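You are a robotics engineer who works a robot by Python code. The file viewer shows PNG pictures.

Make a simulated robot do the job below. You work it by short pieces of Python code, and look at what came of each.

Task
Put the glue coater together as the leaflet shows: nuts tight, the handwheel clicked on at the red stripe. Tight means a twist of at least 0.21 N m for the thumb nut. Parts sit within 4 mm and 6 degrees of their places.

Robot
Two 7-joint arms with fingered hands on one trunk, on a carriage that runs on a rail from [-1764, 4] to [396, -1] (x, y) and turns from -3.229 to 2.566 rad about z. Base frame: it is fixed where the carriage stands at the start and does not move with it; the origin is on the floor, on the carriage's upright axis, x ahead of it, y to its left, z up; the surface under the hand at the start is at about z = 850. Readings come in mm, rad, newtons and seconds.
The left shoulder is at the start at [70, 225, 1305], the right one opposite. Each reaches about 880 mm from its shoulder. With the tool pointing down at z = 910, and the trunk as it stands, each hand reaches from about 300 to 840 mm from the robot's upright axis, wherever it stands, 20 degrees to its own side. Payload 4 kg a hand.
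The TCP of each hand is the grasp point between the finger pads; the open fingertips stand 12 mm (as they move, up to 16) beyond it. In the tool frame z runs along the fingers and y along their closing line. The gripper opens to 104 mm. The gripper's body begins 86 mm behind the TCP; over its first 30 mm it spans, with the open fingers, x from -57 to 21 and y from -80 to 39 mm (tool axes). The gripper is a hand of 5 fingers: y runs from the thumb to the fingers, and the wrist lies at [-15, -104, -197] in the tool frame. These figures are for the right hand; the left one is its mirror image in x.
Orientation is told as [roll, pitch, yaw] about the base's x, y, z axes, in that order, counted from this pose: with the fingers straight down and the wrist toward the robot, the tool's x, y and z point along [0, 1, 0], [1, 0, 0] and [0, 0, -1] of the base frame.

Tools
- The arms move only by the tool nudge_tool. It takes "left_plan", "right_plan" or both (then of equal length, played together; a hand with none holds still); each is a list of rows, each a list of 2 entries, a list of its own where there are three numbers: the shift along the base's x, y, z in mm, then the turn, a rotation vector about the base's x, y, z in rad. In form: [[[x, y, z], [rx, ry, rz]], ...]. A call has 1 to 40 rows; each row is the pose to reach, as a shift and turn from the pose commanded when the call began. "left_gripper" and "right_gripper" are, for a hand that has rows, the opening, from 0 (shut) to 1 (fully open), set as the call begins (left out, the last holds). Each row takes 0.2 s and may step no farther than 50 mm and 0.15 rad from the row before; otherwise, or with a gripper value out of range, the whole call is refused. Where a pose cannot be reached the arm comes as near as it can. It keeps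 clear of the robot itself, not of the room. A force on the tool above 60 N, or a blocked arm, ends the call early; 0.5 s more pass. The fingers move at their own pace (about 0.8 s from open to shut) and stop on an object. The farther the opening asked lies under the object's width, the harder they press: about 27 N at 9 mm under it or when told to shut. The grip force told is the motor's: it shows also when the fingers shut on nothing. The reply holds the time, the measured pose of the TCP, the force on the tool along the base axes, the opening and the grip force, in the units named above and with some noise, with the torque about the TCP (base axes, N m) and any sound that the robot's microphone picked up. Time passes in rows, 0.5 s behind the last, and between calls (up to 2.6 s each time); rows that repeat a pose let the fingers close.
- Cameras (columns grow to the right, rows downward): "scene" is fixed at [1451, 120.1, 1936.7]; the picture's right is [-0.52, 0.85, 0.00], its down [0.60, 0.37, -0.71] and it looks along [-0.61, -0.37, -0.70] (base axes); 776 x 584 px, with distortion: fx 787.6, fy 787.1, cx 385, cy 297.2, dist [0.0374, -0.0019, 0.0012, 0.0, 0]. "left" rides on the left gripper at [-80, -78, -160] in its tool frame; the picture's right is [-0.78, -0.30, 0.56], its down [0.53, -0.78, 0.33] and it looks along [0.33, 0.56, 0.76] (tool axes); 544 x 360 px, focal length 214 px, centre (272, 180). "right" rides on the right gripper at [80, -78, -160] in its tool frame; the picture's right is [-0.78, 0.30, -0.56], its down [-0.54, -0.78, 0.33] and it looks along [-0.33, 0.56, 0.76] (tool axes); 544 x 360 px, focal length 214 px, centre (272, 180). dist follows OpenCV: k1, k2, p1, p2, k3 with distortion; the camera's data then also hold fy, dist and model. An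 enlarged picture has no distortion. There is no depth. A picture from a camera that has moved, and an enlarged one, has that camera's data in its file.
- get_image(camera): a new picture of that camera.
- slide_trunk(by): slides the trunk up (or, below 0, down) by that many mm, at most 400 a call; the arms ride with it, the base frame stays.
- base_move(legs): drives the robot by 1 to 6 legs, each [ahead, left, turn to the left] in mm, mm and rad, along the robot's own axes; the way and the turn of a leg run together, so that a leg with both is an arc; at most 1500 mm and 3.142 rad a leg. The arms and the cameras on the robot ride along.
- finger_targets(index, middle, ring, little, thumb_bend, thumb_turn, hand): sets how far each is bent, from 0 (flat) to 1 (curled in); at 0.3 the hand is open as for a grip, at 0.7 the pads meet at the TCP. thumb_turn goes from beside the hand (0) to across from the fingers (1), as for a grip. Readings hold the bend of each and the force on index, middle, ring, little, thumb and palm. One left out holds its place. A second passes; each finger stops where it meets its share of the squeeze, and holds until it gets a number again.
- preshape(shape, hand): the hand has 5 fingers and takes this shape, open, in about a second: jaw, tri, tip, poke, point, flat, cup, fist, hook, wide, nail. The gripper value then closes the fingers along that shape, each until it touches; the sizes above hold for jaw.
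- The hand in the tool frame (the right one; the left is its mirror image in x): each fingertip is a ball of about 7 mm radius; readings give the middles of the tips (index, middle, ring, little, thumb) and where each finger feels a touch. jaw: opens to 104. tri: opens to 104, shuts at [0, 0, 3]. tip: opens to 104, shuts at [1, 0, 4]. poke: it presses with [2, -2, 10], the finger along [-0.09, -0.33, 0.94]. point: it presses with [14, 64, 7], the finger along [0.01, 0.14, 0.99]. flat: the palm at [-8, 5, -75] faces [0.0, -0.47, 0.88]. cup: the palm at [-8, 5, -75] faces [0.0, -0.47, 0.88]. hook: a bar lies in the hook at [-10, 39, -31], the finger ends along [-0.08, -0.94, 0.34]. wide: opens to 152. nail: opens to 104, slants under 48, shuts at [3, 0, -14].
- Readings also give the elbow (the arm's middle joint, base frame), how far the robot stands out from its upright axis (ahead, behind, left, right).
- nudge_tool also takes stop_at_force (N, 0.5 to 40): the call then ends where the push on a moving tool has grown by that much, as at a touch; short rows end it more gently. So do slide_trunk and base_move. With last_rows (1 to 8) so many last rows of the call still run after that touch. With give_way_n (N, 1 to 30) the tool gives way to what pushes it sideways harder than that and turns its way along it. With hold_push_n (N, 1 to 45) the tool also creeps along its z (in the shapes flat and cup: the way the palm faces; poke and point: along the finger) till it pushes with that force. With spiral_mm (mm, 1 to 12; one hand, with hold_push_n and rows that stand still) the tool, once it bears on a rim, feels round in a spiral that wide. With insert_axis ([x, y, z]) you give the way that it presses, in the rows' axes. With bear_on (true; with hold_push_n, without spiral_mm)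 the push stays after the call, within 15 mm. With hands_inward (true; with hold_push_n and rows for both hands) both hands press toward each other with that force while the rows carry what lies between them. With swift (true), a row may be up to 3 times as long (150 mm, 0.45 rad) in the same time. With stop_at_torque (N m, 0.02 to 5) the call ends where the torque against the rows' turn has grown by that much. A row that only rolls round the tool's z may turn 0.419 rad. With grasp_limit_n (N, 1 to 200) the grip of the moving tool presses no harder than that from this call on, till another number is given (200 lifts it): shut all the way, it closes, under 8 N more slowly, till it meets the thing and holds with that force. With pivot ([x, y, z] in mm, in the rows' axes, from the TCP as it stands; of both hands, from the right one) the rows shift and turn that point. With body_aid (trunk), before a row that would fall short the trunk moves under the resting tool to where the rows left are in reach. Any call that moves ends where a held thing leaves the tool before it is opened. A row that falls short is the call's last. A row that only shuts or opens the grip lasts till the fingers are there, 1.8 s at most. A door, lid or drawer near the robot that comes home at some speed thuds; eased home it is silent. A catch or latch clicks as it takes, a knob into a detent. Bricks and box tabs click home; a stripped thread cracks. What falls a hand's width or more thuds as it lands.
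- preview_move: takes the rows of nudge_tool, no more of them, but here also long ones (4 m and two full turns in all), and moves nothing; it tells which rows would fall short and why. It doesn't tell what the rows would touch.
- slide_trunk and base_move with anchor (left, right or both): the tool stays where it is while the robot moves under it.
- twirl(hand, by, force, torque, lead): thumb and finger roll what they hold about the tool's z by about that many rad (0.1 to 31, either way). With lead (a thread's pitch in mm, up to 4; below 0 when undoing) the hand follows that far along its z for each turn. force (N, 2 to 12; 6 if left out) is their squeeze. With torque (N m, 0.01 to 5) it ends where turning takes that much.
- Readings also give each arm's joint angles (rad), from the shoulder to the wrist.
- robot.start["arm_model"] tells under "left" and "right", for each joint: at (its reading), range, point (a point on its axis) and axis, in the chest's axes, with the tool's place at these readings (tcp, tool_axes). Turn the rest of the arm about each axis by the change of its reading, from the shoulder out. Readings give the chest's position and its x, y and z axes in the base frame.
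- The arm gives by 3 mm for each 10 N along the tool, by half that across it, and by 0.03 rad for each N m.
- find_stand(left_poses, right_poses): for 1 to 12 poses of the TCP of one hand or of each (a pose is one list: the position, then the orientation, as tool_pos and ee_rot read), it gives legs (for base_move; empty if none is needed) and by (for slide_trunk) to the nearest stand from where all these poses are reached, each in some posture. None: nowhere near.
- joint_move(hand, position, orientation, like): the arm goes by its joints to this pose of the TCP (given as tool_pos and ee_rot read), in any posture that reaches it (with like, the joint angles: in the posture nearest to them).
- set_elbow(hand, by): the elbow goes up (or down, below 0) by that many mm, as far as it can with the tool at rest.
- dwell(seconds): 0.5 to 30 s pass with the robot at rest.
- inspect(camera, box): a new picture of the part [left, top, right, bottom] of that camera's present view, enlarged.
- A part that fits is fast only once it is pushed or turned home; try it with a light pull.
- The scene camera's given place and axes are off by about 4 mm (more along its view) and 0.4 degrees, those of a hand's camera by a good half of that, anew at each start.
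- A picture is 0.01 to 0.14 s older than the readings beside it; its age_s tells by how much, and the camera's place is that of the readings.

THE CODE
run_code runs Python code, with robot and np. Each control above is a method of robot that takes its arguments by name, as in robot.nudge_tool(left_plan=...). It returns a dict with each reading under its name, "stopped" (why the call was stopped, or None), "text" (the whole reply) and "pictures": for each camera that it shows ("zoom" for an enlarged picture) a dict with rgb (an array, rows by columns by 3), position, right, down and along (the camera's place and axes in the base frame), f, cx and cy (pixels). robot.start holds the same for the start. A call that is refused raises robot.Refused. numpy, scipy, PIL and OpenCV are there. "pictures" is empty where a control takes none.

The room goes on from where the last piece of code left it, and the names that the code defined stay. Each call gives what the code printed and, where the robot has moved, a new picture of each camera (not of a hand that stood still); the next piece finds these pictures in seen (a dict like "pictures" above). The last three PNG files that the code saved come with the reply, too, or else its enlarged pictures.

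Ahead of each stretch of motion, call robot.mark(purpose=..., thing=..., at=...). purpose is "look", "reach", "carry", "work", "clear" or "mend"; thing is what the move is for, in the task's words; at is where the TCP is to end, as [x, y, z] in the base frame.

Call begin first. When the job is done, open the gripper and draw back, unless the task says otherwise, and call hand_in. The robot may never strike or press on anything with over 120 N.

Request:
begin()

```text
The code runs in /workdir/runs/start0.
time: 0.0
left_tool_pos: [519.8, -39.5, 1198.1]
left_ee_rot: [-0.001, 0.0, 0.003]
left_wrist_force: [-0.3, -0.2, 0.5]
left_torque: [-0.01, 0.0, -0.01]
left_width: 103.6
left_gripper_force: 0.1
left_shape: jaw
left_bend: [0.3, 0.3, 0.3, 0.3, 0.3, 0.97]
left_finger forces: [0.0, 0.0, 0.0, 0.0, 0.0, 0.0]
left_fingertips: [[-6.5, 57.4, 3.5], [10.9, 59.8, 4.0], [28.3, 60.0, 0.5], [42.1, 57.5, -19.7], [0.4, -58.3, 2.1]]
left_joint angles: [1.653, 0.251, -1.386, 1.827, 1.047, -1.726, 1.484]
left_elbow: [404.4, 290.8, 1335.0]
right_tool_pos: [413.4, -467.3, 1236.5]
right_ee_rot: [0.0, 0.0, -0.001]
right_wrist_force: [-0.3, 0.8, 0.4]
right_torque: [0.01, 0.04, 0.02]
right_width: 103.3
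right_gripper_force: 0.1
right_shape: jaw
right_bend: [0.3, 0.3, 0.3, 0.3, 0.3, 0.97]
right_finger forces: [0.1, 0.1, 0.0, 0.1, 0.0, 0.0]
right_fingertips: [[5.8, 57.7, 3.2], [-11.2, 58.9, 3.8], [-26.9, 59.3, -0.3], [-42.4, 56.9, -18.5], [-1.2, -58.5, 2.0]]
right_joint angles: [0.188, 1.173, 0.599, 2.065, 1.3, -1.827, 0.257]
right_elbow: [109.4, -542.1, 1188.5]
trunk travel left (down, up): [-800.0, 140.0]
robot x, y, heading: [-5.6, 1.3, 0.002]
stands out: [616.0, 1984.0, 350.0, 613.0]
chest position: [-0.6, 0.2, 1305.7]
chest axes: [[1.0, 0.0, 0.0], [0.0, 1.0, 0.0], [0.0, 0.0, 1.0]]
at 0 s; pictures: scene, right, left
```

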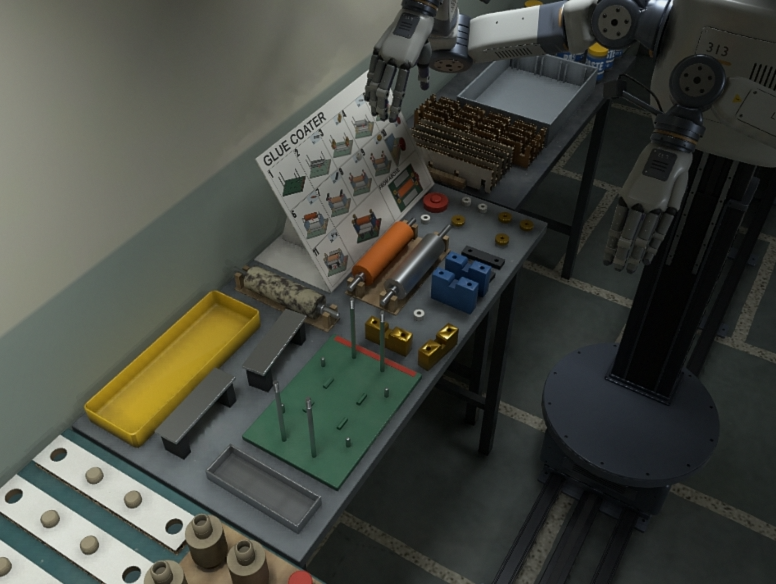

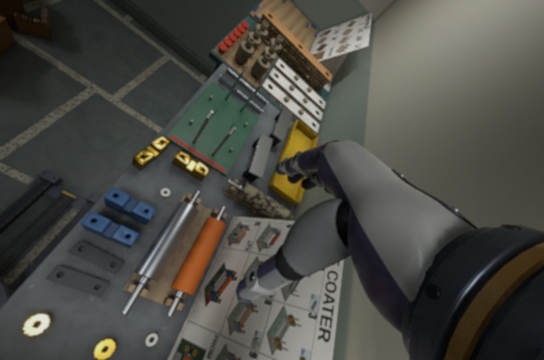

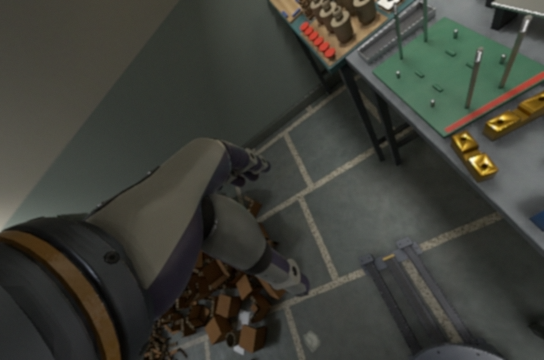

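```python
import numpy as np, json
from PIL import Image
print(robot.start.keys())
for k,v in robot.start['pictures'].items():
    print(k,{a:b for a,b in v.items() if a!='rgb'})
print(robot.start['arm_model'])
r=robot.inspect(camera='scene',box=[245,60,445,300])
z=r['pictures']['zoom']; print(z['rgb'].shape, {a:b for a,b in z.items() if a!='rgb'})
print(r['text'])
```

```text
dict_keys(['stopped', 'text', 'time', 'left_tool_pos', 'left_ee_rot', 'left_wrist_force', 'left_torque', 'left_width', 'left_gripper_force', 'left_shape', 'left_bend', 'left_finger forces', 'left_fingertips', 'left_joint angles', 'left_elbow', 'right_tool_pos', 'right_ee_rot', 'right_wrist_force', 'right_torque', 'right_width', 'right_gripper_force', 'right_shape', 'right_bend', 'right_finger forces', 'right_fingertips', 'right_joint angles', 'right_elbow', 'trunk travel left (down, up)', 'robot x, y, heading', 'stands out', 'chest position', 'chest axes', 'pictures', 'arm_model'])
scene {'position': array([1451. ,  120.1, 1936.7]), 'right': array([-0.5197,  0.8544,  0.    ]), 'down': array([ 0.6017,  0.366 , -0.7099]), 'along': array([-0.6065, -0.3689, -0.7043]), 'f': 787.6, 'cx': 385.0, 'cy': 297.2, 'fy': 787.1, 'dist': array([ 0.0374, -0.0019,  0.0012,  0.    ,  0.    ]), 'model': 'radial', 'age_s': 0.101}
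right {'position': array([ 334.9, -387.4, 1396.9]), 'right': array([ 0.2966, -0.7762,  0.5564]), 'down': array([-0.7763, -0.5354, -0.333 ]), 'along': array([ 0.5563, -0.3331, -0.7613]), 'f': 214.5, 'cx': 272.0, 'cy': 180.0, 'age_s': 0.036}
left {'position': array([ 441.8, -120.5, 1357.3]), 'right': array([-0.2962, -0.7772, -0.5552]), 'down': array([-0.7784,  0.5332, -0.3312]), 'along': array([ 0.5534,  0.334 , -0.763 ]), 'f': 214.5, 'cx': 272.0, 'cy': 180.0, 'age_s': 0.031}
{'left': {'at': [1.65265, 0.25185, -1.38597, 1.82753, 1.04702, -1.72683, 1.48388], 'range': [[-1.15192, 2.96706], [-0.40143, 2.56563], [-2.56563, 2.56563], [0.03491, 2.51327], [-2.86234, 2.86234], [-2.00713, 2.00713], [-3.00197, 3.00197]], 'point': [[70.0, 155.0, 0.0], [70.0, 225.0, 0.0], [168.4, 250.4, 8.1], [402.7, 290.7, 31.0], [420.1, 189.9, 51.6], [415.1, -24.2, 90.0], [448.1, -24.2, 46.1]], 'axis': [[0.0, -1.0, 0.0], [-0.0817, 0.0, 0.9967], [-0.9652, -0.2493, -0.0792], [0.126, -0.178, -0.9759], [0.0234, 0.984, -0.1764], [-0.7957, -0.0885, -0.5991], [-0.6015, -0.0004, 0.7989]], 'slides': [False, False, False, False, False, False, False], 'tcp': [519.4, -39.2, -107.3], 'tool_axes': [[-0.0016, 1.0, -0.0007], [1.0, 0.0016, -0.0004], [-0.0004, -0.0007, -1.0]]}, 'right': {'at': [0.18867, 1.17338, 0.59778, 2.06438, 1.30097, -1.82701, 0.25604], 'range': [[-1.15192, 2.96706], [-0.40143, 2.56563], [-2.56563, 2.56563], [0.03491, 2.51327], [-2.86234, 2.86234], [-2.00713, 2.00713], [-3.00197, 3.00197]], 'point': [[70.0, -155.0, 0.0], [70.0, -225.0, 0.0], [77.4, -319.1, -38.8], [108.9, -542.9, -115.9], [177.9, -536.1, -37.9], [307.3, -482.8, 128.7], [340.4, -482.7, 84.7]], 'axis': [[0.0, -1.0, 0.0], [-0.9822, 0.0, -0.1876], [0.0726, -0.9221, -0.3801], [-0.6959, -0.3199, 0.643], [0.5948, 0.2451, 0.7656], [0.2024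, -0.9674, 0.1524], [0.6018, 0.0001, -0.7986]], 'slides': [False, False, False, False, False, False, False], 'tcp': [411.8, -467.7, -68.6], 'tool_axes': [[-0.0002, 1.0, 0.0], [1.0, 0.0002, 0.0], [0.0, 0.0, -1.0]]}}
(584, 776, 3) {'position': array([1451. ,  120.1, 1936.7]), 'right': array([-0.5197,  0.8544,  0.    ]), 'down': array([ 0.6017,  0.366 , -0.7099]), 'along': array([-0.6065, -0.3689, -0.7043]), 'f': 1918.7, 'cx': 485.1, 'cy': 576.7, 'age_s': 0.101}
2.44 times; it has an f, cx and cy of its own
at 0 s; pictures: 002_zoom.png
```

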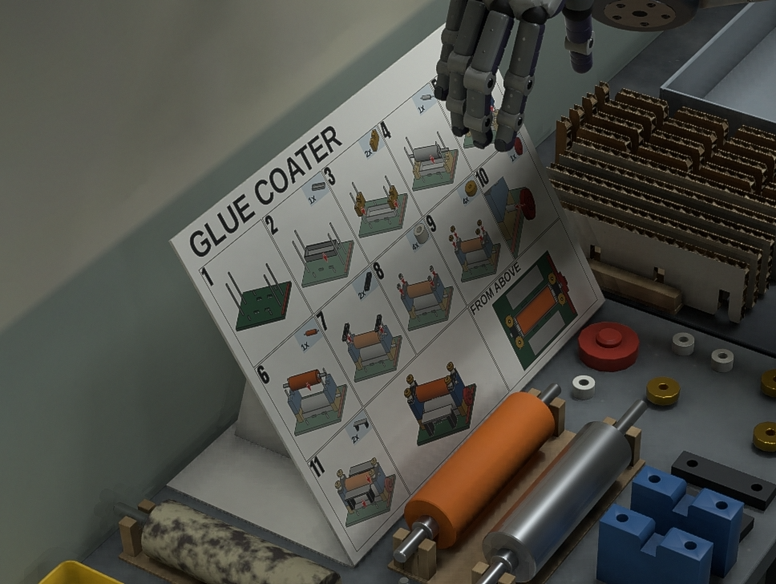

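```python
import cv2, os
def cam(p): return {a:b for a,b in p.items() if a!='rgb'}
def proj(p,X):
    X=np.asarray(X,float); d=X-p['position']
    x=d@p['right']; y=d@p['down']; z=d@p['along']
    x=x/z; y=y/z
    if 'dist' in p:
        k1,k2,p1,p2,k3=p['dist']; r2=x*x+y*y; s=1+k1*r2+k2*r2*r2+k3*r2**3
        x,y=x*s+2*p1*x*y+p2*(r2+2*x*x), y*s+p1*(r2+2*y*y)+2*p2*x*y
    return np.stack([p['cx']+p['f']*x,p['cy']+p.get('fy',p['f'])*y],-1)
def ray(p,u,v):
    x=(u-p['cx'])/p['f']; y=(v-p['cy'])/p.get('fy',p['f'])
    if 'dist' in p:
        K=np.eye(3); x,y=cv2.undistortPoints(np.array([[[x,y]]],float),K,np.array(p['dist']))[0,0]
    d=p['right']*x+p['down']*y+p['along']; return d/np.linalg.norm(d)
def onz(p,u,v,z):
    d=ray(p,u,v); t=(z-p['position'][2])/d[2]; return p['position']+t*d
def tri(obs):
    A=np.zeros((3,3)); b=np.zeros(3)
    for p,u,v in obs:
        d=ray(p,u,v); M=np.eye(3)-np.outer(d,d); A+=M; b+=M@p['position']
    X=np.linalg.solve(A,b)
    res=[np.linalg.norm(np.cross(X-p['position'],ray(p,u,v))) for p,u,v in obs]
    return X,res
def zoom(c,box):
    return robot.inspect(camera=c,box=[int(b) for b in box])['pictures']['zoom']
def save(im,name): Image.fromarray(im).save(name)
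S0=robot.start['pictures']
tiles=[]
for y in (60,140,220):
    for x in (240,345):
        tiles.append(zoom('scene',[x,y,x+129,y+97]))
# mosaic at 6x in the undistorted scene cam
f6=tiles[0]['f']; print([ (t['f'],t['cx'],t['cy']) for t in tiles])
def warp(tiles,pts3):
    out=np.zeros(pts3.shape[:2]+(3,),np.uint8)
    for t in tiles:
        uv=proj(t,pts3).astype(np.float32)
        m=(uv[...,0]>1)&(uv[...,0]<t['rgb'].shape[1]-2)&(uv[...,1]>1)&(uv[...,1]<t['rgb'].shape[0]-2)&(((pts3-t['position'])@t['along'])>0)
        w=cv2.remap(t['rgb'],uv[...,0],uv[...,1],cv2.INTER_CUBIC)
        out[m]=w[m]
    return out
z0=z
# leaflet corners in z0
A=onz(z0,357,564,852); B=onz(z0,608,301,852); print(A,B)
# top-left corner lies in plane perpendicular to AB through A
e1=(B-A)/np.linalg.norm(B-A)
d=ray(z0,169,238); t=((A-z0['position'])@e1)/(d@e1); C=z0['position']+t*d; print(C)
e2=(A-C); Hh=np.linalg.norm(e2); e2/=Hh; W=np.linalg.norm(B-A); print(W,Hh)
s=4.0
uu,vv=np.meshgrid(np.arange(0,W*s)/s,np.arange(0,Hh*s)/s)
im=warp(tiles,C+uu[...,None]*e1+vv[...,None]*e2)
save(im,'leaf.png'); LEAF=(C,e1,e2,W,Hh)
```

```text
[(4746.9, 872.2, 1427.3), (4743.9, 240.6, 1426.8), (4739.9, 871.7, 945.8), (4739.9, 240.6, 945.8), (4735.9, 871.3, 464.3), (4735.9, 240.6, 464.3)]
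[ 558.27060045 -544.06170369  852.        ] [ 143.06536815 -540.42193972  852.        ]
[ 556.91532402 -698.66454908 1111.21143665]
415.2211854101597 301.8185638217787
at 0 s; pictures: leaf.png
```

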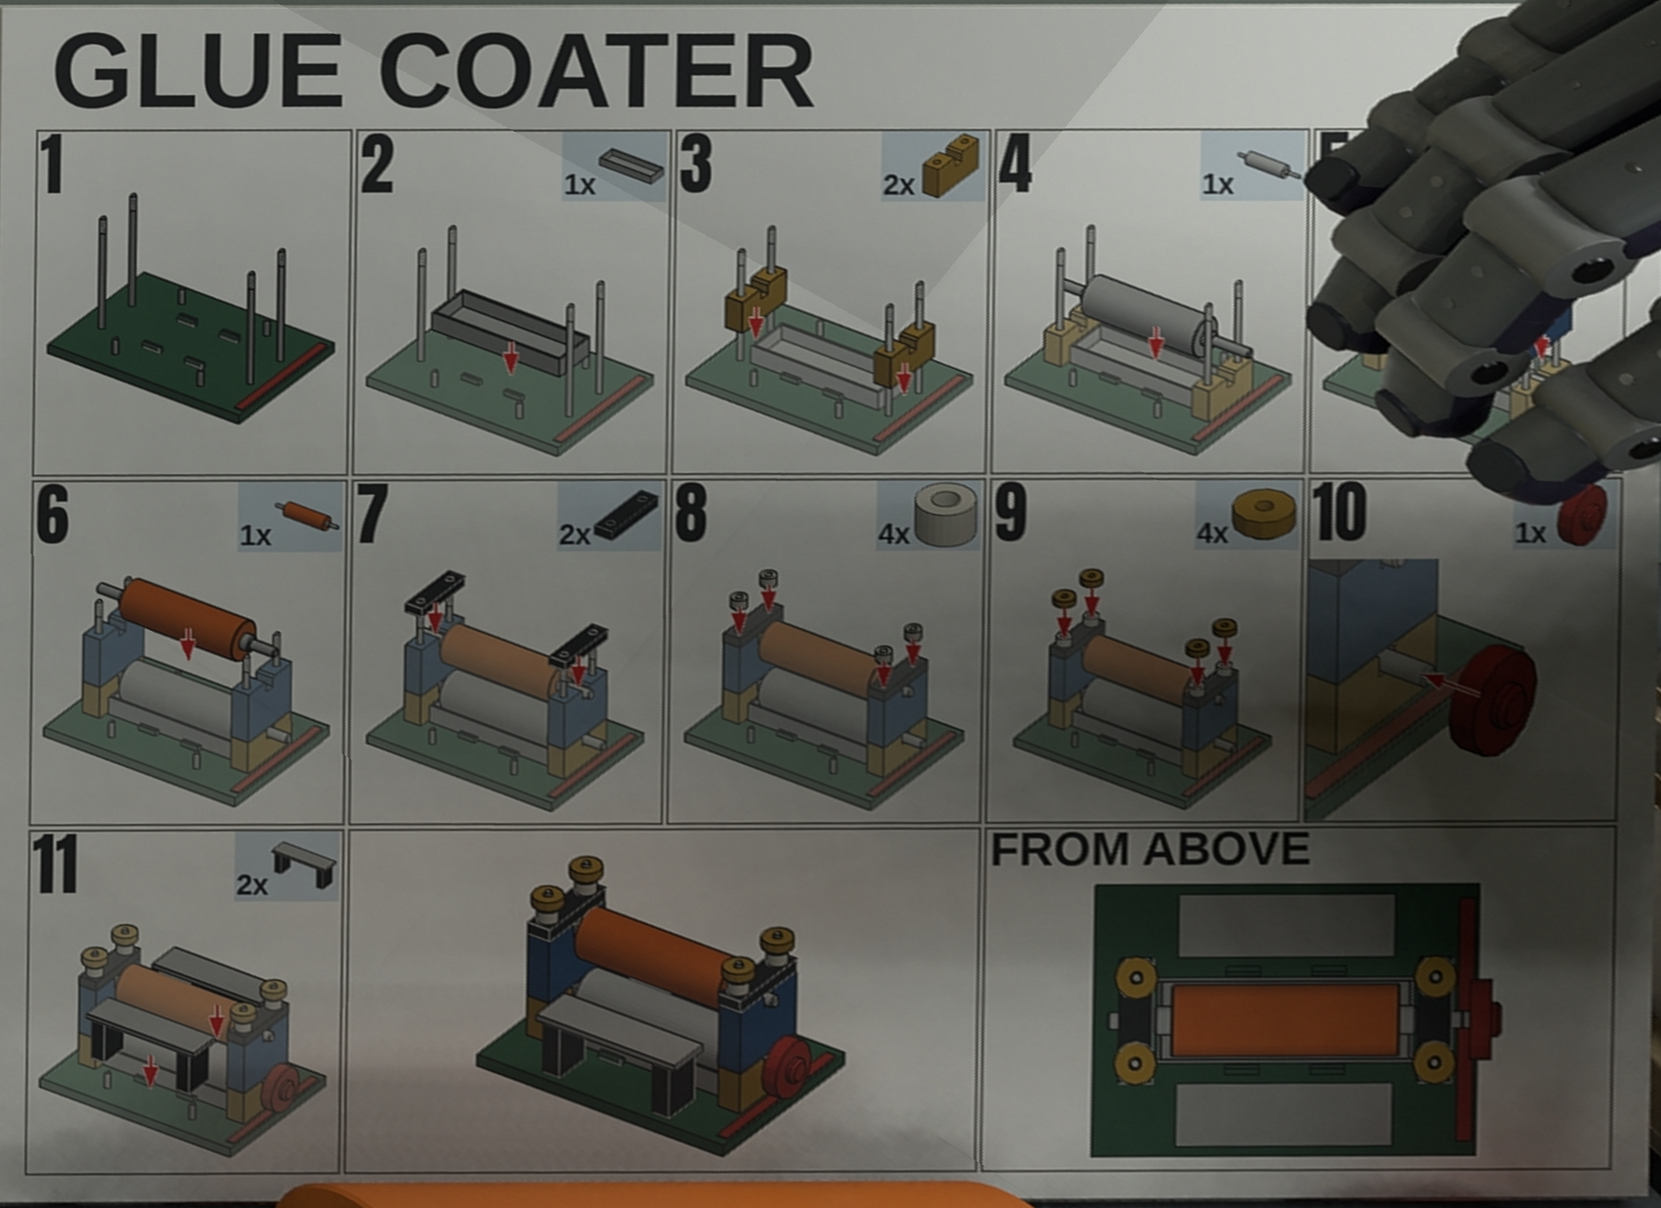

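```python
a=zoom('scene',[400,170,570,300]); save(a['rgb'],'a.png')
b=zoom('scene',[330,250,510,385]); save(b['rgb'],'b.png')
c=zoom('scene',[190,290,460,540]); save(c['rgb'],'c.png')
```

```text
at 0 s; pictures: a.png, b.png, c.png
```

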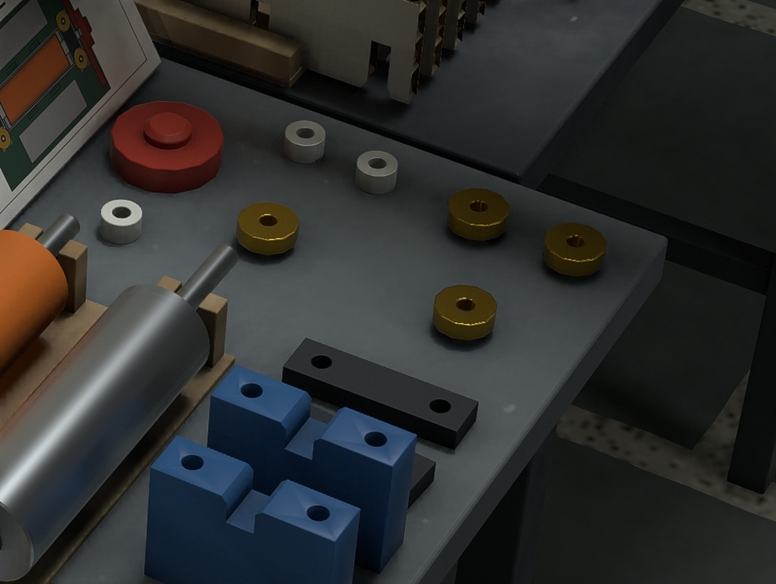

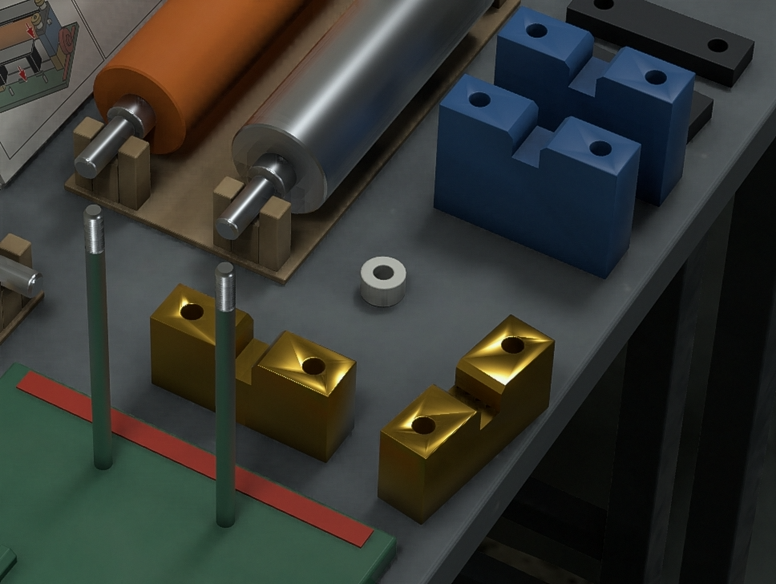

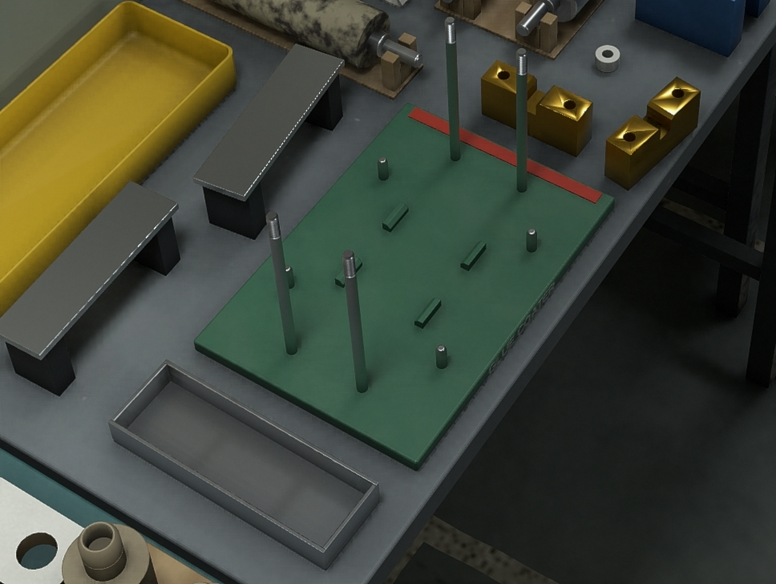

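```python
def mosaic(c,box,w=129,h=97):
    T=[]
    xs=np.arange(box[0],box[2],w-6); ys=np.arange(box[1],box[3],h-6)
    W,H=(776,584) if c=='scene' else (544,360)
    for y in ys:
        for x in xs:
            x=min(x,W-w); y=min(y,H-h)
            T.append(zoom(c,[x,y,x+w,y+h]))
    return T
def ortho(T,x0,x1,y0,y1,z,s,grid=50,name=None):
    # picture: right = -x ... keep simple: right=+x, up=+y
    xs=x0+np.arange(int((x1-x0)*s))/s; ys=y1-np.arange(int((y1-y0)*s))/s
    X,Y=np.meshgrid(xs,ys); P=np.stack([X,Y,np.full_like(X,z)],-1)
    im=warp(T,P).copy()
    if grid:
        for x in np.arange(np.ceil(x0/grid)*grid,x1,grid):
            u=int(round((x-x0)*s)); im[:,u]=(im[:,u]*0.6+np.array([0,255,255])*0.4); cv2.putText(im,str(int(x)),(u+2,12),0,0.4,(255,255,0),1)
        for y in np.arange(np.ceil(y0/grid)*grid,y1,grid):
            v=min(int(round((y1-y)*s)),im.shape[0]-1); im[v]=(im[v]*0.6+np.array([0,255,255])*0.4); cv2.putText(im,str(int(y)),(2,v-2),0,0.4,(255,255,0),1)
    if name: save(im,name)
    return im
T0=mosaic('scene',[70,170,560,560])
print(len(T0))
ortho(T0,80,1120,-720,-180,850,1.6,name='a.png')
zr=zoom('right',[0,150,260,360]); save(zr['rgb'],'b.png')
zl=zoom('left',[340,0,544,190]); save(zl['rgb'],'c.png')
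```

```text
20
at 0 s; pictures: a.png, b.png, c.png
```

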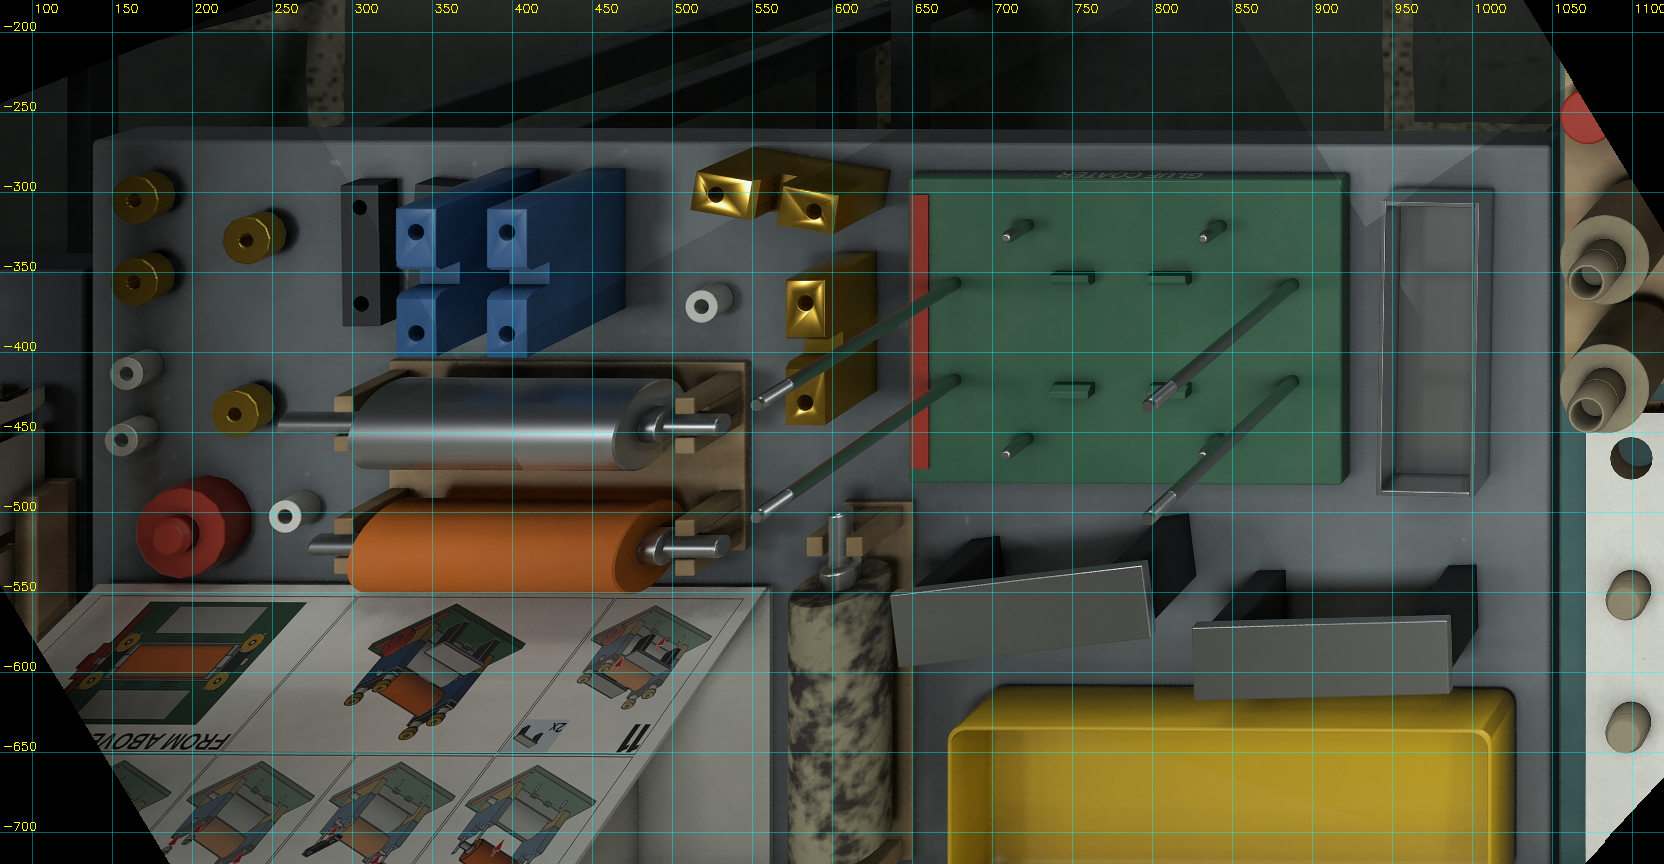

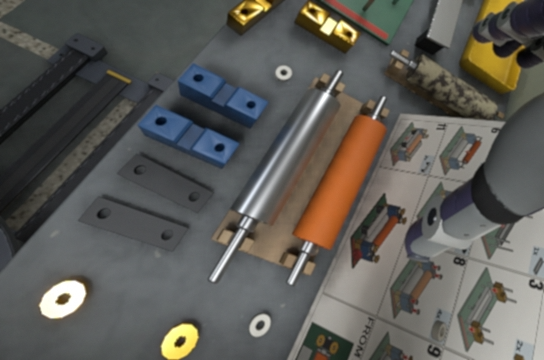

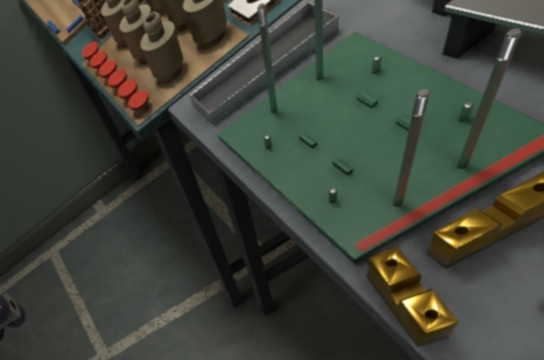

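```python
for i in range(4):
    r=robot.get_image(camera='right'); p=r['pictures']['right']; print(p['position'],p['along'],p['right'], r.get('right_tool_pos'), r.keys() if i==0 else '')
a=zoom('scene',[560,100,740,290]); save(a['rgb'],'a.png')
b=zoom('scene',[335,290,415,380]); save(b['rgb'],'b.png'); print(cam(b))
c=zoom('scene',[330,0,500,130]); save(c['rgb'],'c.png')
```

```text
[ 334.9 -387.4 1396.9] [ 0.5563 -0.3331 -0.7613] [ 0.2966 -0.7762  0.5564] None dict_keys(['stopped', 'text', 'taken', 'pictures'])
[ 334.9 -387.4 1396.9] [ 0.5563 -0.3331 -0.7613] [ 0.2966 -0.7762  0.5564] None 
[ 334.9 -387.4 1396.9] [ 0.5563 -0.3331 -0.7613] [ 0.2966 -0.7762  0.5564] None 
[ 334.9 -387.4 1396.9] [ 0.5563 -0.3331 -0.7613] [ 0.2966 -0.7762  0.5564] None 
{'position': array([1451. ,  120.1, 1936.7]), 'right': array([-0.5197,  0.8544,  0.    ]), 'down': array([ 0.6017,  0.366 , -0.7099]), 'along': array([-0.6065, -0.3689, -0.7043]), 'f': 5106.4, 'cx': 452.7, 'cy': 46.6, 'age_s': 0.101}
at 0 s; pictures: a.png, b.png, c.png
```

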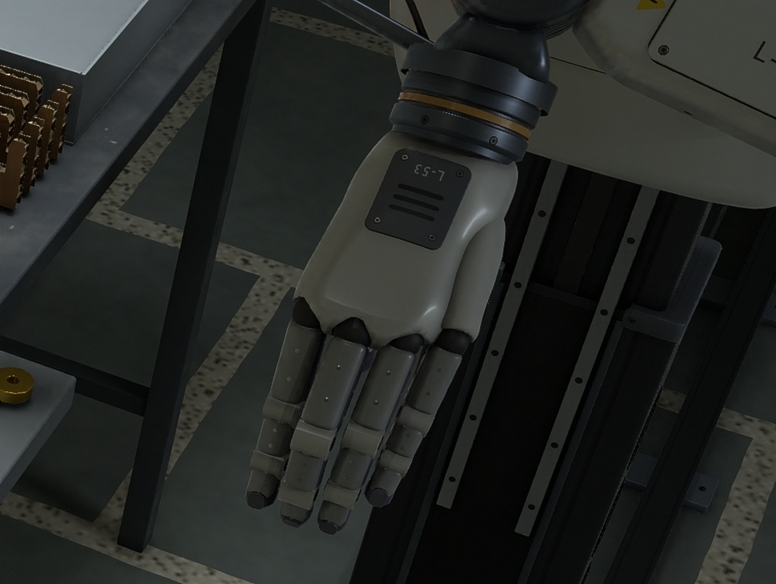

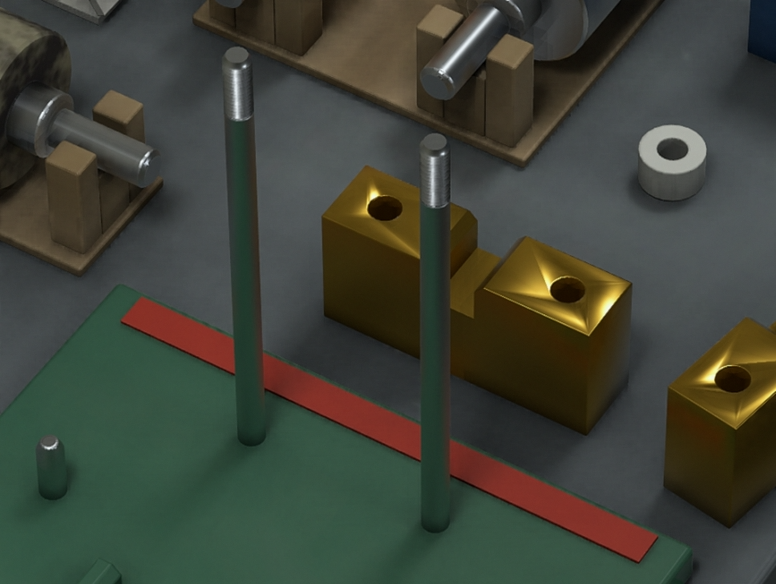

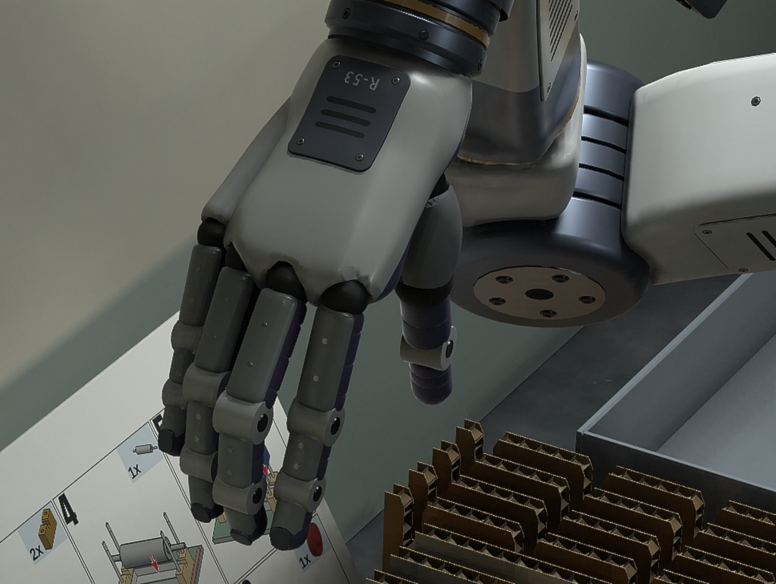

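```python
ra=zoom('right',[120,70,270,200]); 
rb=zoom('right',[10,170,190,360]); 
la=zoom('left',[370,0,544,115]); 
def big(p,name,k=2):
    im=cv2.resize(p['rgb'],None,fx=k,fy=k,interpolation=cv2.INTER_CUBIC); save(im,name)
big(ra,'a.png'); big(rb,'b.png'); big(la,'c.png')
```

```text
at 0 s; pictures: a.png, b.png, c.png
```

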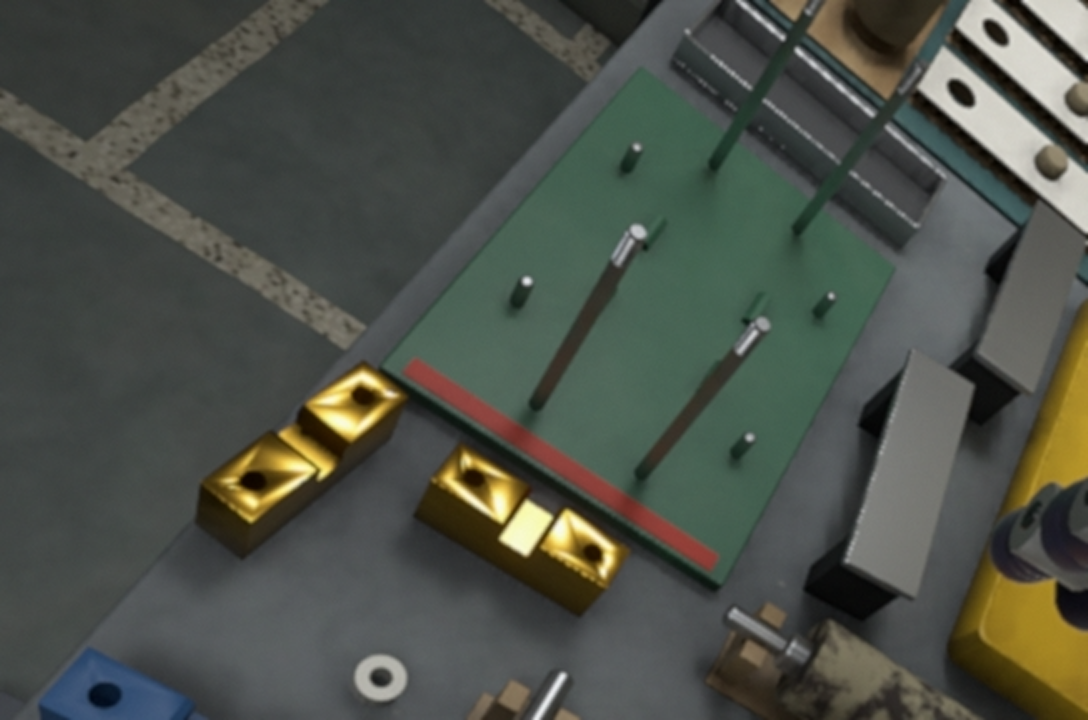

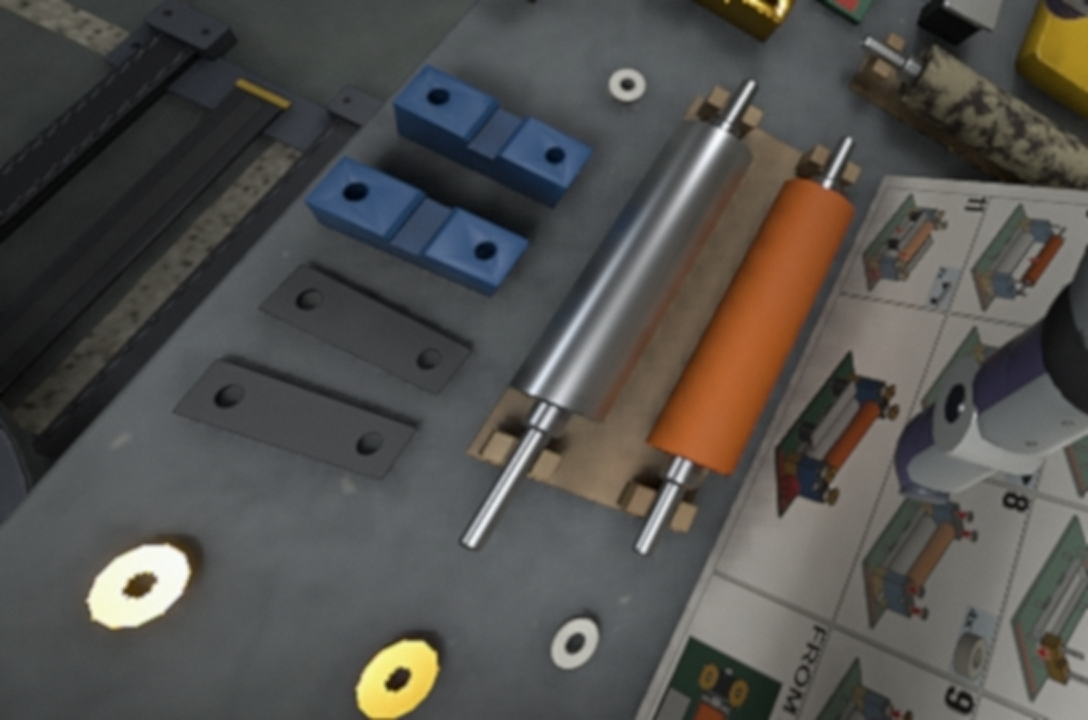

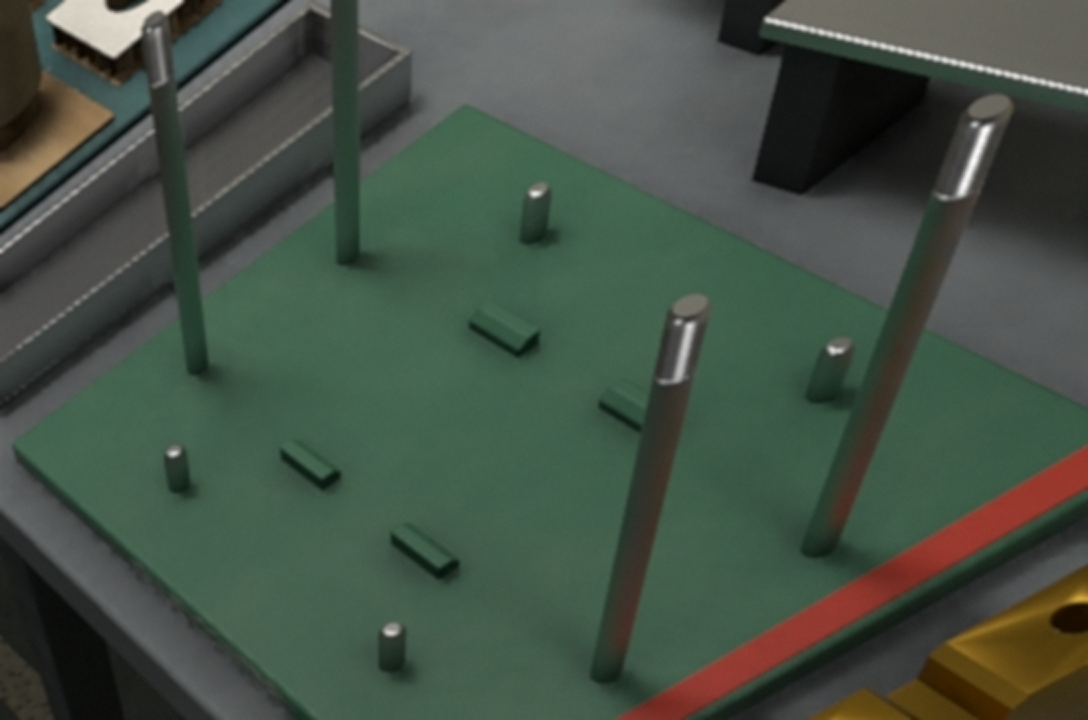

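```python
sa=zoom('scene',[400,170,570,300]); sb=zoom('scene',[330,250,510,385]); sc=zoom('scene',[190,290,460,540]); sd=zoom('scene',[335,290,415,380])
OBS=[]
def add(name,cid,p,u,v,k=1,w=1.0):
    if k!=1: u=(u+0.5)/k-0.5; v=(v+0.5)/k-0.5
    OBS.append((name,cid,cam(p),u,v,w))
for n,u,v in [('R1t',434,141),('R2t',236,54),('R1b',435,523),('R2b',251,436),('D2t',51,440),('GA1',567,289),('GA2',385,207),('GB2',732,378),('S0',672,149)]: add(n,'scene',sd,u,v)
for n,u,v in [('GB1',512,344),('B1a',600,148),('B1b',479,99),('B2a',655,77),('B2b',536,30)]: add(n,'scene',sb,u,v)
for n,u,v in [('K2a',440,406),('K2b',321,361),('N0',465,304),('N1',268,220),('S1',121,212)]: add(n,'scene',sa,u,v)
for n,u,v in [('R3t',349,254),('R4t',272,216),('R3b',362,388),('R4b',292,350),('D1t',532,231),('D3t',441,348),('D4t',289,268)]: add(n,'scene',sc,u,v)
for n,u,v in [('R1t',638,232),('R2t',762,324),('R1b',537,404),('R2b',643,473),('R3b',714,165),('R4b',798,230),('D1t',527,281),('D2t',749,438),('D3t',637,147),('D4t',830,297),('GA1',474,477),('GA2',592,552),('GB2',365,394),('GB1',254,481),('S0',381,677)]: add(n,'right',ra,u,v,2)
for n,u,v in [('B1a',438,96),('B1b',555,155),('B2a',355,191),('B2b',486,250),('K2a',229,396),('K2b',370,442),('N0',140,585),('N1',398,679),('S1',575,643)]: add(n,'right',rb,u,v,2)
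for n,u,v in [('R1t',690,305),('R2t',990,106),('R3t',155,19),('R1b',607,673),('R2b',819,547),('R3b',197,368),('R4b',347,258),('D1t',393,628),('D2t',840,344),('D3t',176,451),('D4t',540,188)]: add(n,'left',la,u,v,2)
from scipy.spatial.transform import Rotation as Rot
from scipy.optimize import least_squares
CAL={k:np.zeros(6) for k in ('scene','left','right')}
def fix(p,cid,c=None):
    c=CAL[cid] if c is None else c
    M=np.stack([p['right'],p['down'],p['along']],1)
    U,_,Vt=np.linalg.svd(M); M=U@Vt
    q=dict(p); q['position']=p['position']+M@c[:3]; M2=M@Rot.from_rotvec(c[3:]).as_matrix()
    q['right'],q['down'],q['along']=M2.T; return q
PT={}
def bundle(extra=None,verbose=True):
    names=sorted({o[0] for o in OBS if sum(1 for q in OBS if q[0]==o[0])>1})
    X0=[tri([(fix(o[2],o[1]),o[3],o[4]) for o in OBS if o[0]==n])[0] for n in names]
    ids=['scene','left','right']
    def res(x):
        C={k:x[6*i:6*i+6] for i,k in enumerate(ids)}; P=dict(zip(names,x[18:].reshape(-1,3)))
        r=[]
        for n,cid,p,u,v,w in OBS:
            if n not in P: continue
            q=fix(p,cid,C[cid]); d=(P[n]-q['position'])@q['along']
            r+=list((proj(q,P[n])-[u,v])*d/q['f']/0.4*w)
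        r+=list(C['scene']/np.array([3,3,6,.005,.005,.005]))
        for k in ids[1:]: r+=list(C[k]/np.array([1.7,1.7,3,.003,.003,.003]))
        if extra: r+=list(extra(P,C))
        return np.array(r)
    x0=np.concatenate([CAL[k] for k in ids]+[np.ravel(X0)])
    s=least_squares(res,x0,x_scale=np.r_[[1,1,1,.001,.001,.001]*3,np.ones(len(names)*3)])
    for i,k in enumerate(ids): CAL[k]=s.x[6*i:6*i+6]
    PT.update(dict(zip(names,s.x[18:].reshape(-1,3))))
    if verbose:
        print('rms',np.sqrt(np.mean(s.fun**2)))
        for k in ids: print(k,np.round(CAL[k][:3],2),np.round(CAL[k][3:],4))
        i=0; E={}
        for o in OBS:
            if o[0] in names: E.setdefault(o[0],[]).append(round(float(np.hypot(*s.fun[i:i+2])*0.4/o[5]),1)); i+=2
        for n in names: print(n,np.round(PT[n],1),E[n])
    return s
np.set_printoptions(suppress=True,precision=3,linewidth=160)
def ex(P,C):
    r=[]
    for i in '123':
        r+=list((P['R%st'%i]-P['R%sb'%i])[:2]/0.3)
    for g in (['R1t','R2t','R3t'],['R1b','R2b','R3b','R4b'],['D1t','D2t','D3t','D4t'],['GA1','GA2','GB1','GB2'],['B1a','B1b','B2a','B2b'],['N0','N1'],['S0','S1']):
        z=np.array([P[n][2] for n in g]); r+=list((z-z.mean())/0.2)
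    return r
s=bundle(ex)
```

```text
rms 0.603782889317036
scene [-3.04  0.27  2.54] [0.005 0.001 0.   ]
left [-0.4  -0.48 -2.6 ] [-0.002 -0.003 -0.   ]
right [-1.44  0.04 -0.02] [ 0.002 -0.003 -0.   ]
B1a [ 449.6 -305.5  912.8] [0.2, 0.2]
B1b [ 449.4 -365.6  912.8] [0.1, 0.1]
B2a [ 395.5 -305.3  912.8] [0.3, 0.3]
B2b [ 395.5 -365.6  912.8] [0.1, 0.1]
D1t [ 722.5 -322.1  880. ] [0.2, 0.0, 0.2]
D2t [ 721.7 -454.1  880. ] [0.3, 0.4, 0.5]
D3t [ 842.3 -322.6  879.8] [0.5, 0.3, 0.3]
D4t [ 841.1 -454.1  879.9] [0.7, 0.9, 1.2]
GA1 [ 608.3 -357.3  890.6] [0.2, 0.2]
GA2 [ 607.8 -417.1  890.6] [0.3, 0.3]
GB1 [ 554.  -292.2  890.6] [0.2, 0.2]
GB2 [ 613.9 -302.1  890.7] [0.3, 0.3]
K2a [ 305.2 -312.   859.2] [0.0, 0.0]
K2b [ 306.7 -372.1  860.3] [0.1, 0.1]
N0 [ 236.4 -332.1  861.5] [0.1, 0.1]
N1 [ 229.1 -440.1  861.6] [0.1, 0.1]
R1b [ 677.7 -358.3  860.3] [0.3, 0.4, 0.3]
R1t [ 677.7 -358.2 1008.9] [0.4, 0.2, 0.3]
R2b [ 677.7 -418.4  860.3] [0.1, 1.0, 0.5]
R2t [ 677.5 -418.3 1008.9] [0.5, 0.2, 0.1]
R3b [ 887.5 -358.5  860.3] [0.4, 0.3, 0.4]
R3t [ 887.3 -358.5 1008.8] [0.6, 0.5]
R4b [ 887.5 -418.7  860.3] [0.3, 0.6, 0.6]
S0 [ 519.2 -373.2  859.9] [0.1, 0.1]
S1 [ 258.3 -504.7  859.9] [0.2, 0.2]
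at 0 s; pictures: 045_zoom.png, 046_zoom.png, 047_zoom.png
```

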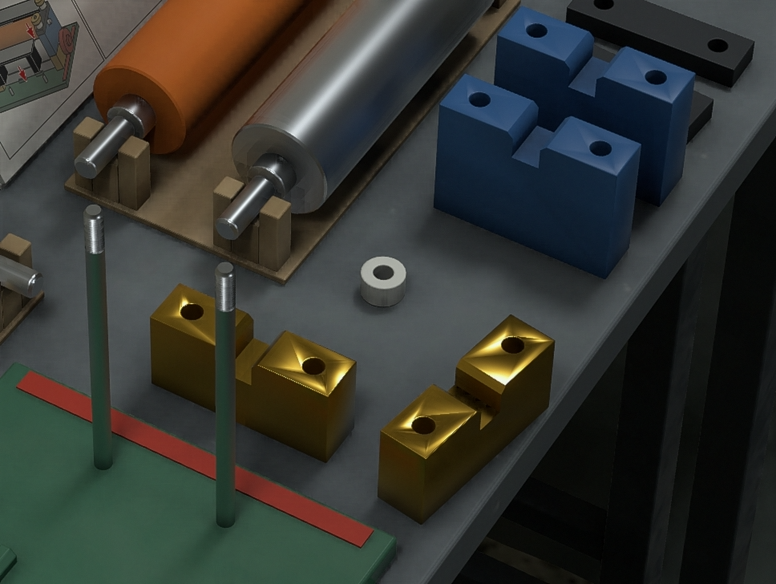

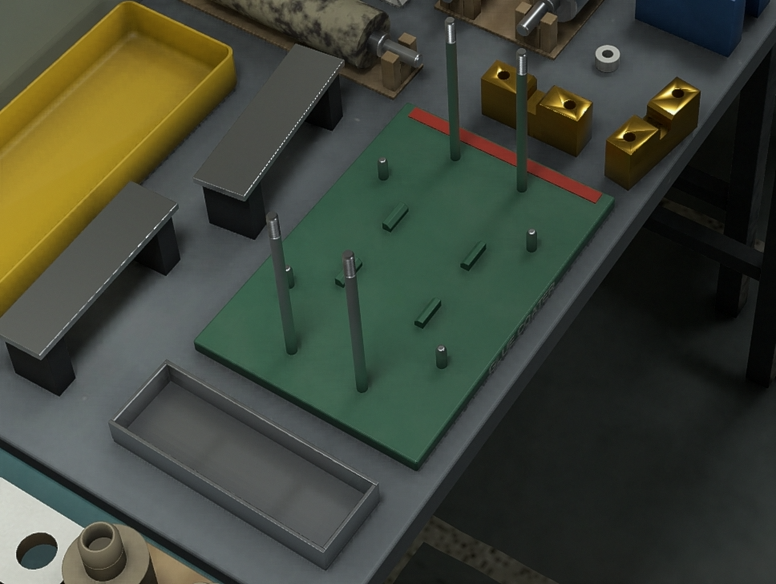

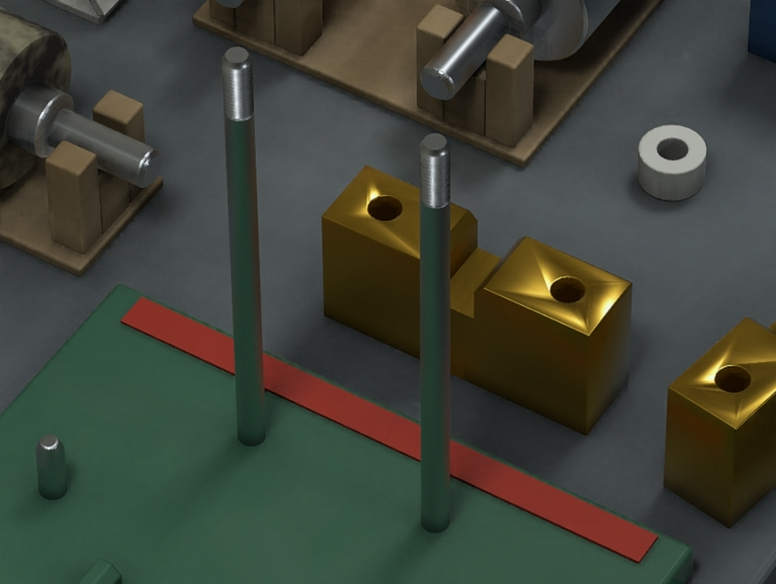

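```python
st=zoom('scene',[200,440,329,537]); big(st,'a.png')
sq=zoom('scene',[150,305,320,465]); big(sq,'b.png')
sr=zoom('scene',[340,205,469,312]); big(sr,'c.png')
def edge(p,cid,top,bot,zb=None,k=1):
    # vertical edge: bottom on plane zb -> top height
    q=fix(p,cid); f=lambda a:((a[0]+.5)/k-.5,(a[1]+.5)/k-.5)
    B=onz(q,*f(bot),zb); d=ray(q,*f(top)); t=((B-q['position'])[:2]@d[:2])/(d[:2]@d[:2]); return B,q['position']+t*d
def P(p,cid,u,v,z,k=1): return onz(fix(p,cid),(u+.5)/k-.5,(v+.5)/k-.5,z)
print('GA corners',[P(sd,'scene',u,v,890.6) for u,v in [(322,217),(366,166),(633,282),(590,335)]])
print('GA bottom',[P(sd,'scene',u,v,850) for u,v in [(324,316),(586,433)]])
print('B1 corners',[P(sb,'scene',u,v,912.8) for u,v in [(440,106),(465,73),(642,140),(616,175)]])
print('B1 bottom',[P(sb,'scene',u,v,850) for u,v in [(434,208),(605,276)]])
print('hole', np.linalg.norm(P(sd,'scene',550,289,890.6)-P(sd,'scene',585,289,890.6)), 'rod',np.linalg.norm(P(sd,'scene',419,160,1000)-P(sd,'scene',450,160,1000)))
```

```text
GA corners [array([ 620.339, -430.506,  890.6  ]), array([ 596.874, -430.51 ,  890.6  ]), array([ 596.474, -343.066,  890.6  ]), array([ 619.932, -343.292,  890.6  ])]
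GA bottom [array([ 620.956, -430.282,  850.   ]), array([ 620.376, -343.437,  850.   ])]
B1 corners [array([ 462.299, -378.308,  912.8  ]), array([ 437.496, -379.22 ,  912.8  ]), array([ 435.587, -292.21 ,  912.8  ]), array([ 461.25 , -291.992,  912.8  ])]
B1 bottom [array([ 462.78 , -378.137,  850.   ]), array([ 461.062, -292.062,  850.   ])]
hole 9.741321621175631 rod 7.918065194154992
at 0 s; pictures: a.png, b.png, c.png
```

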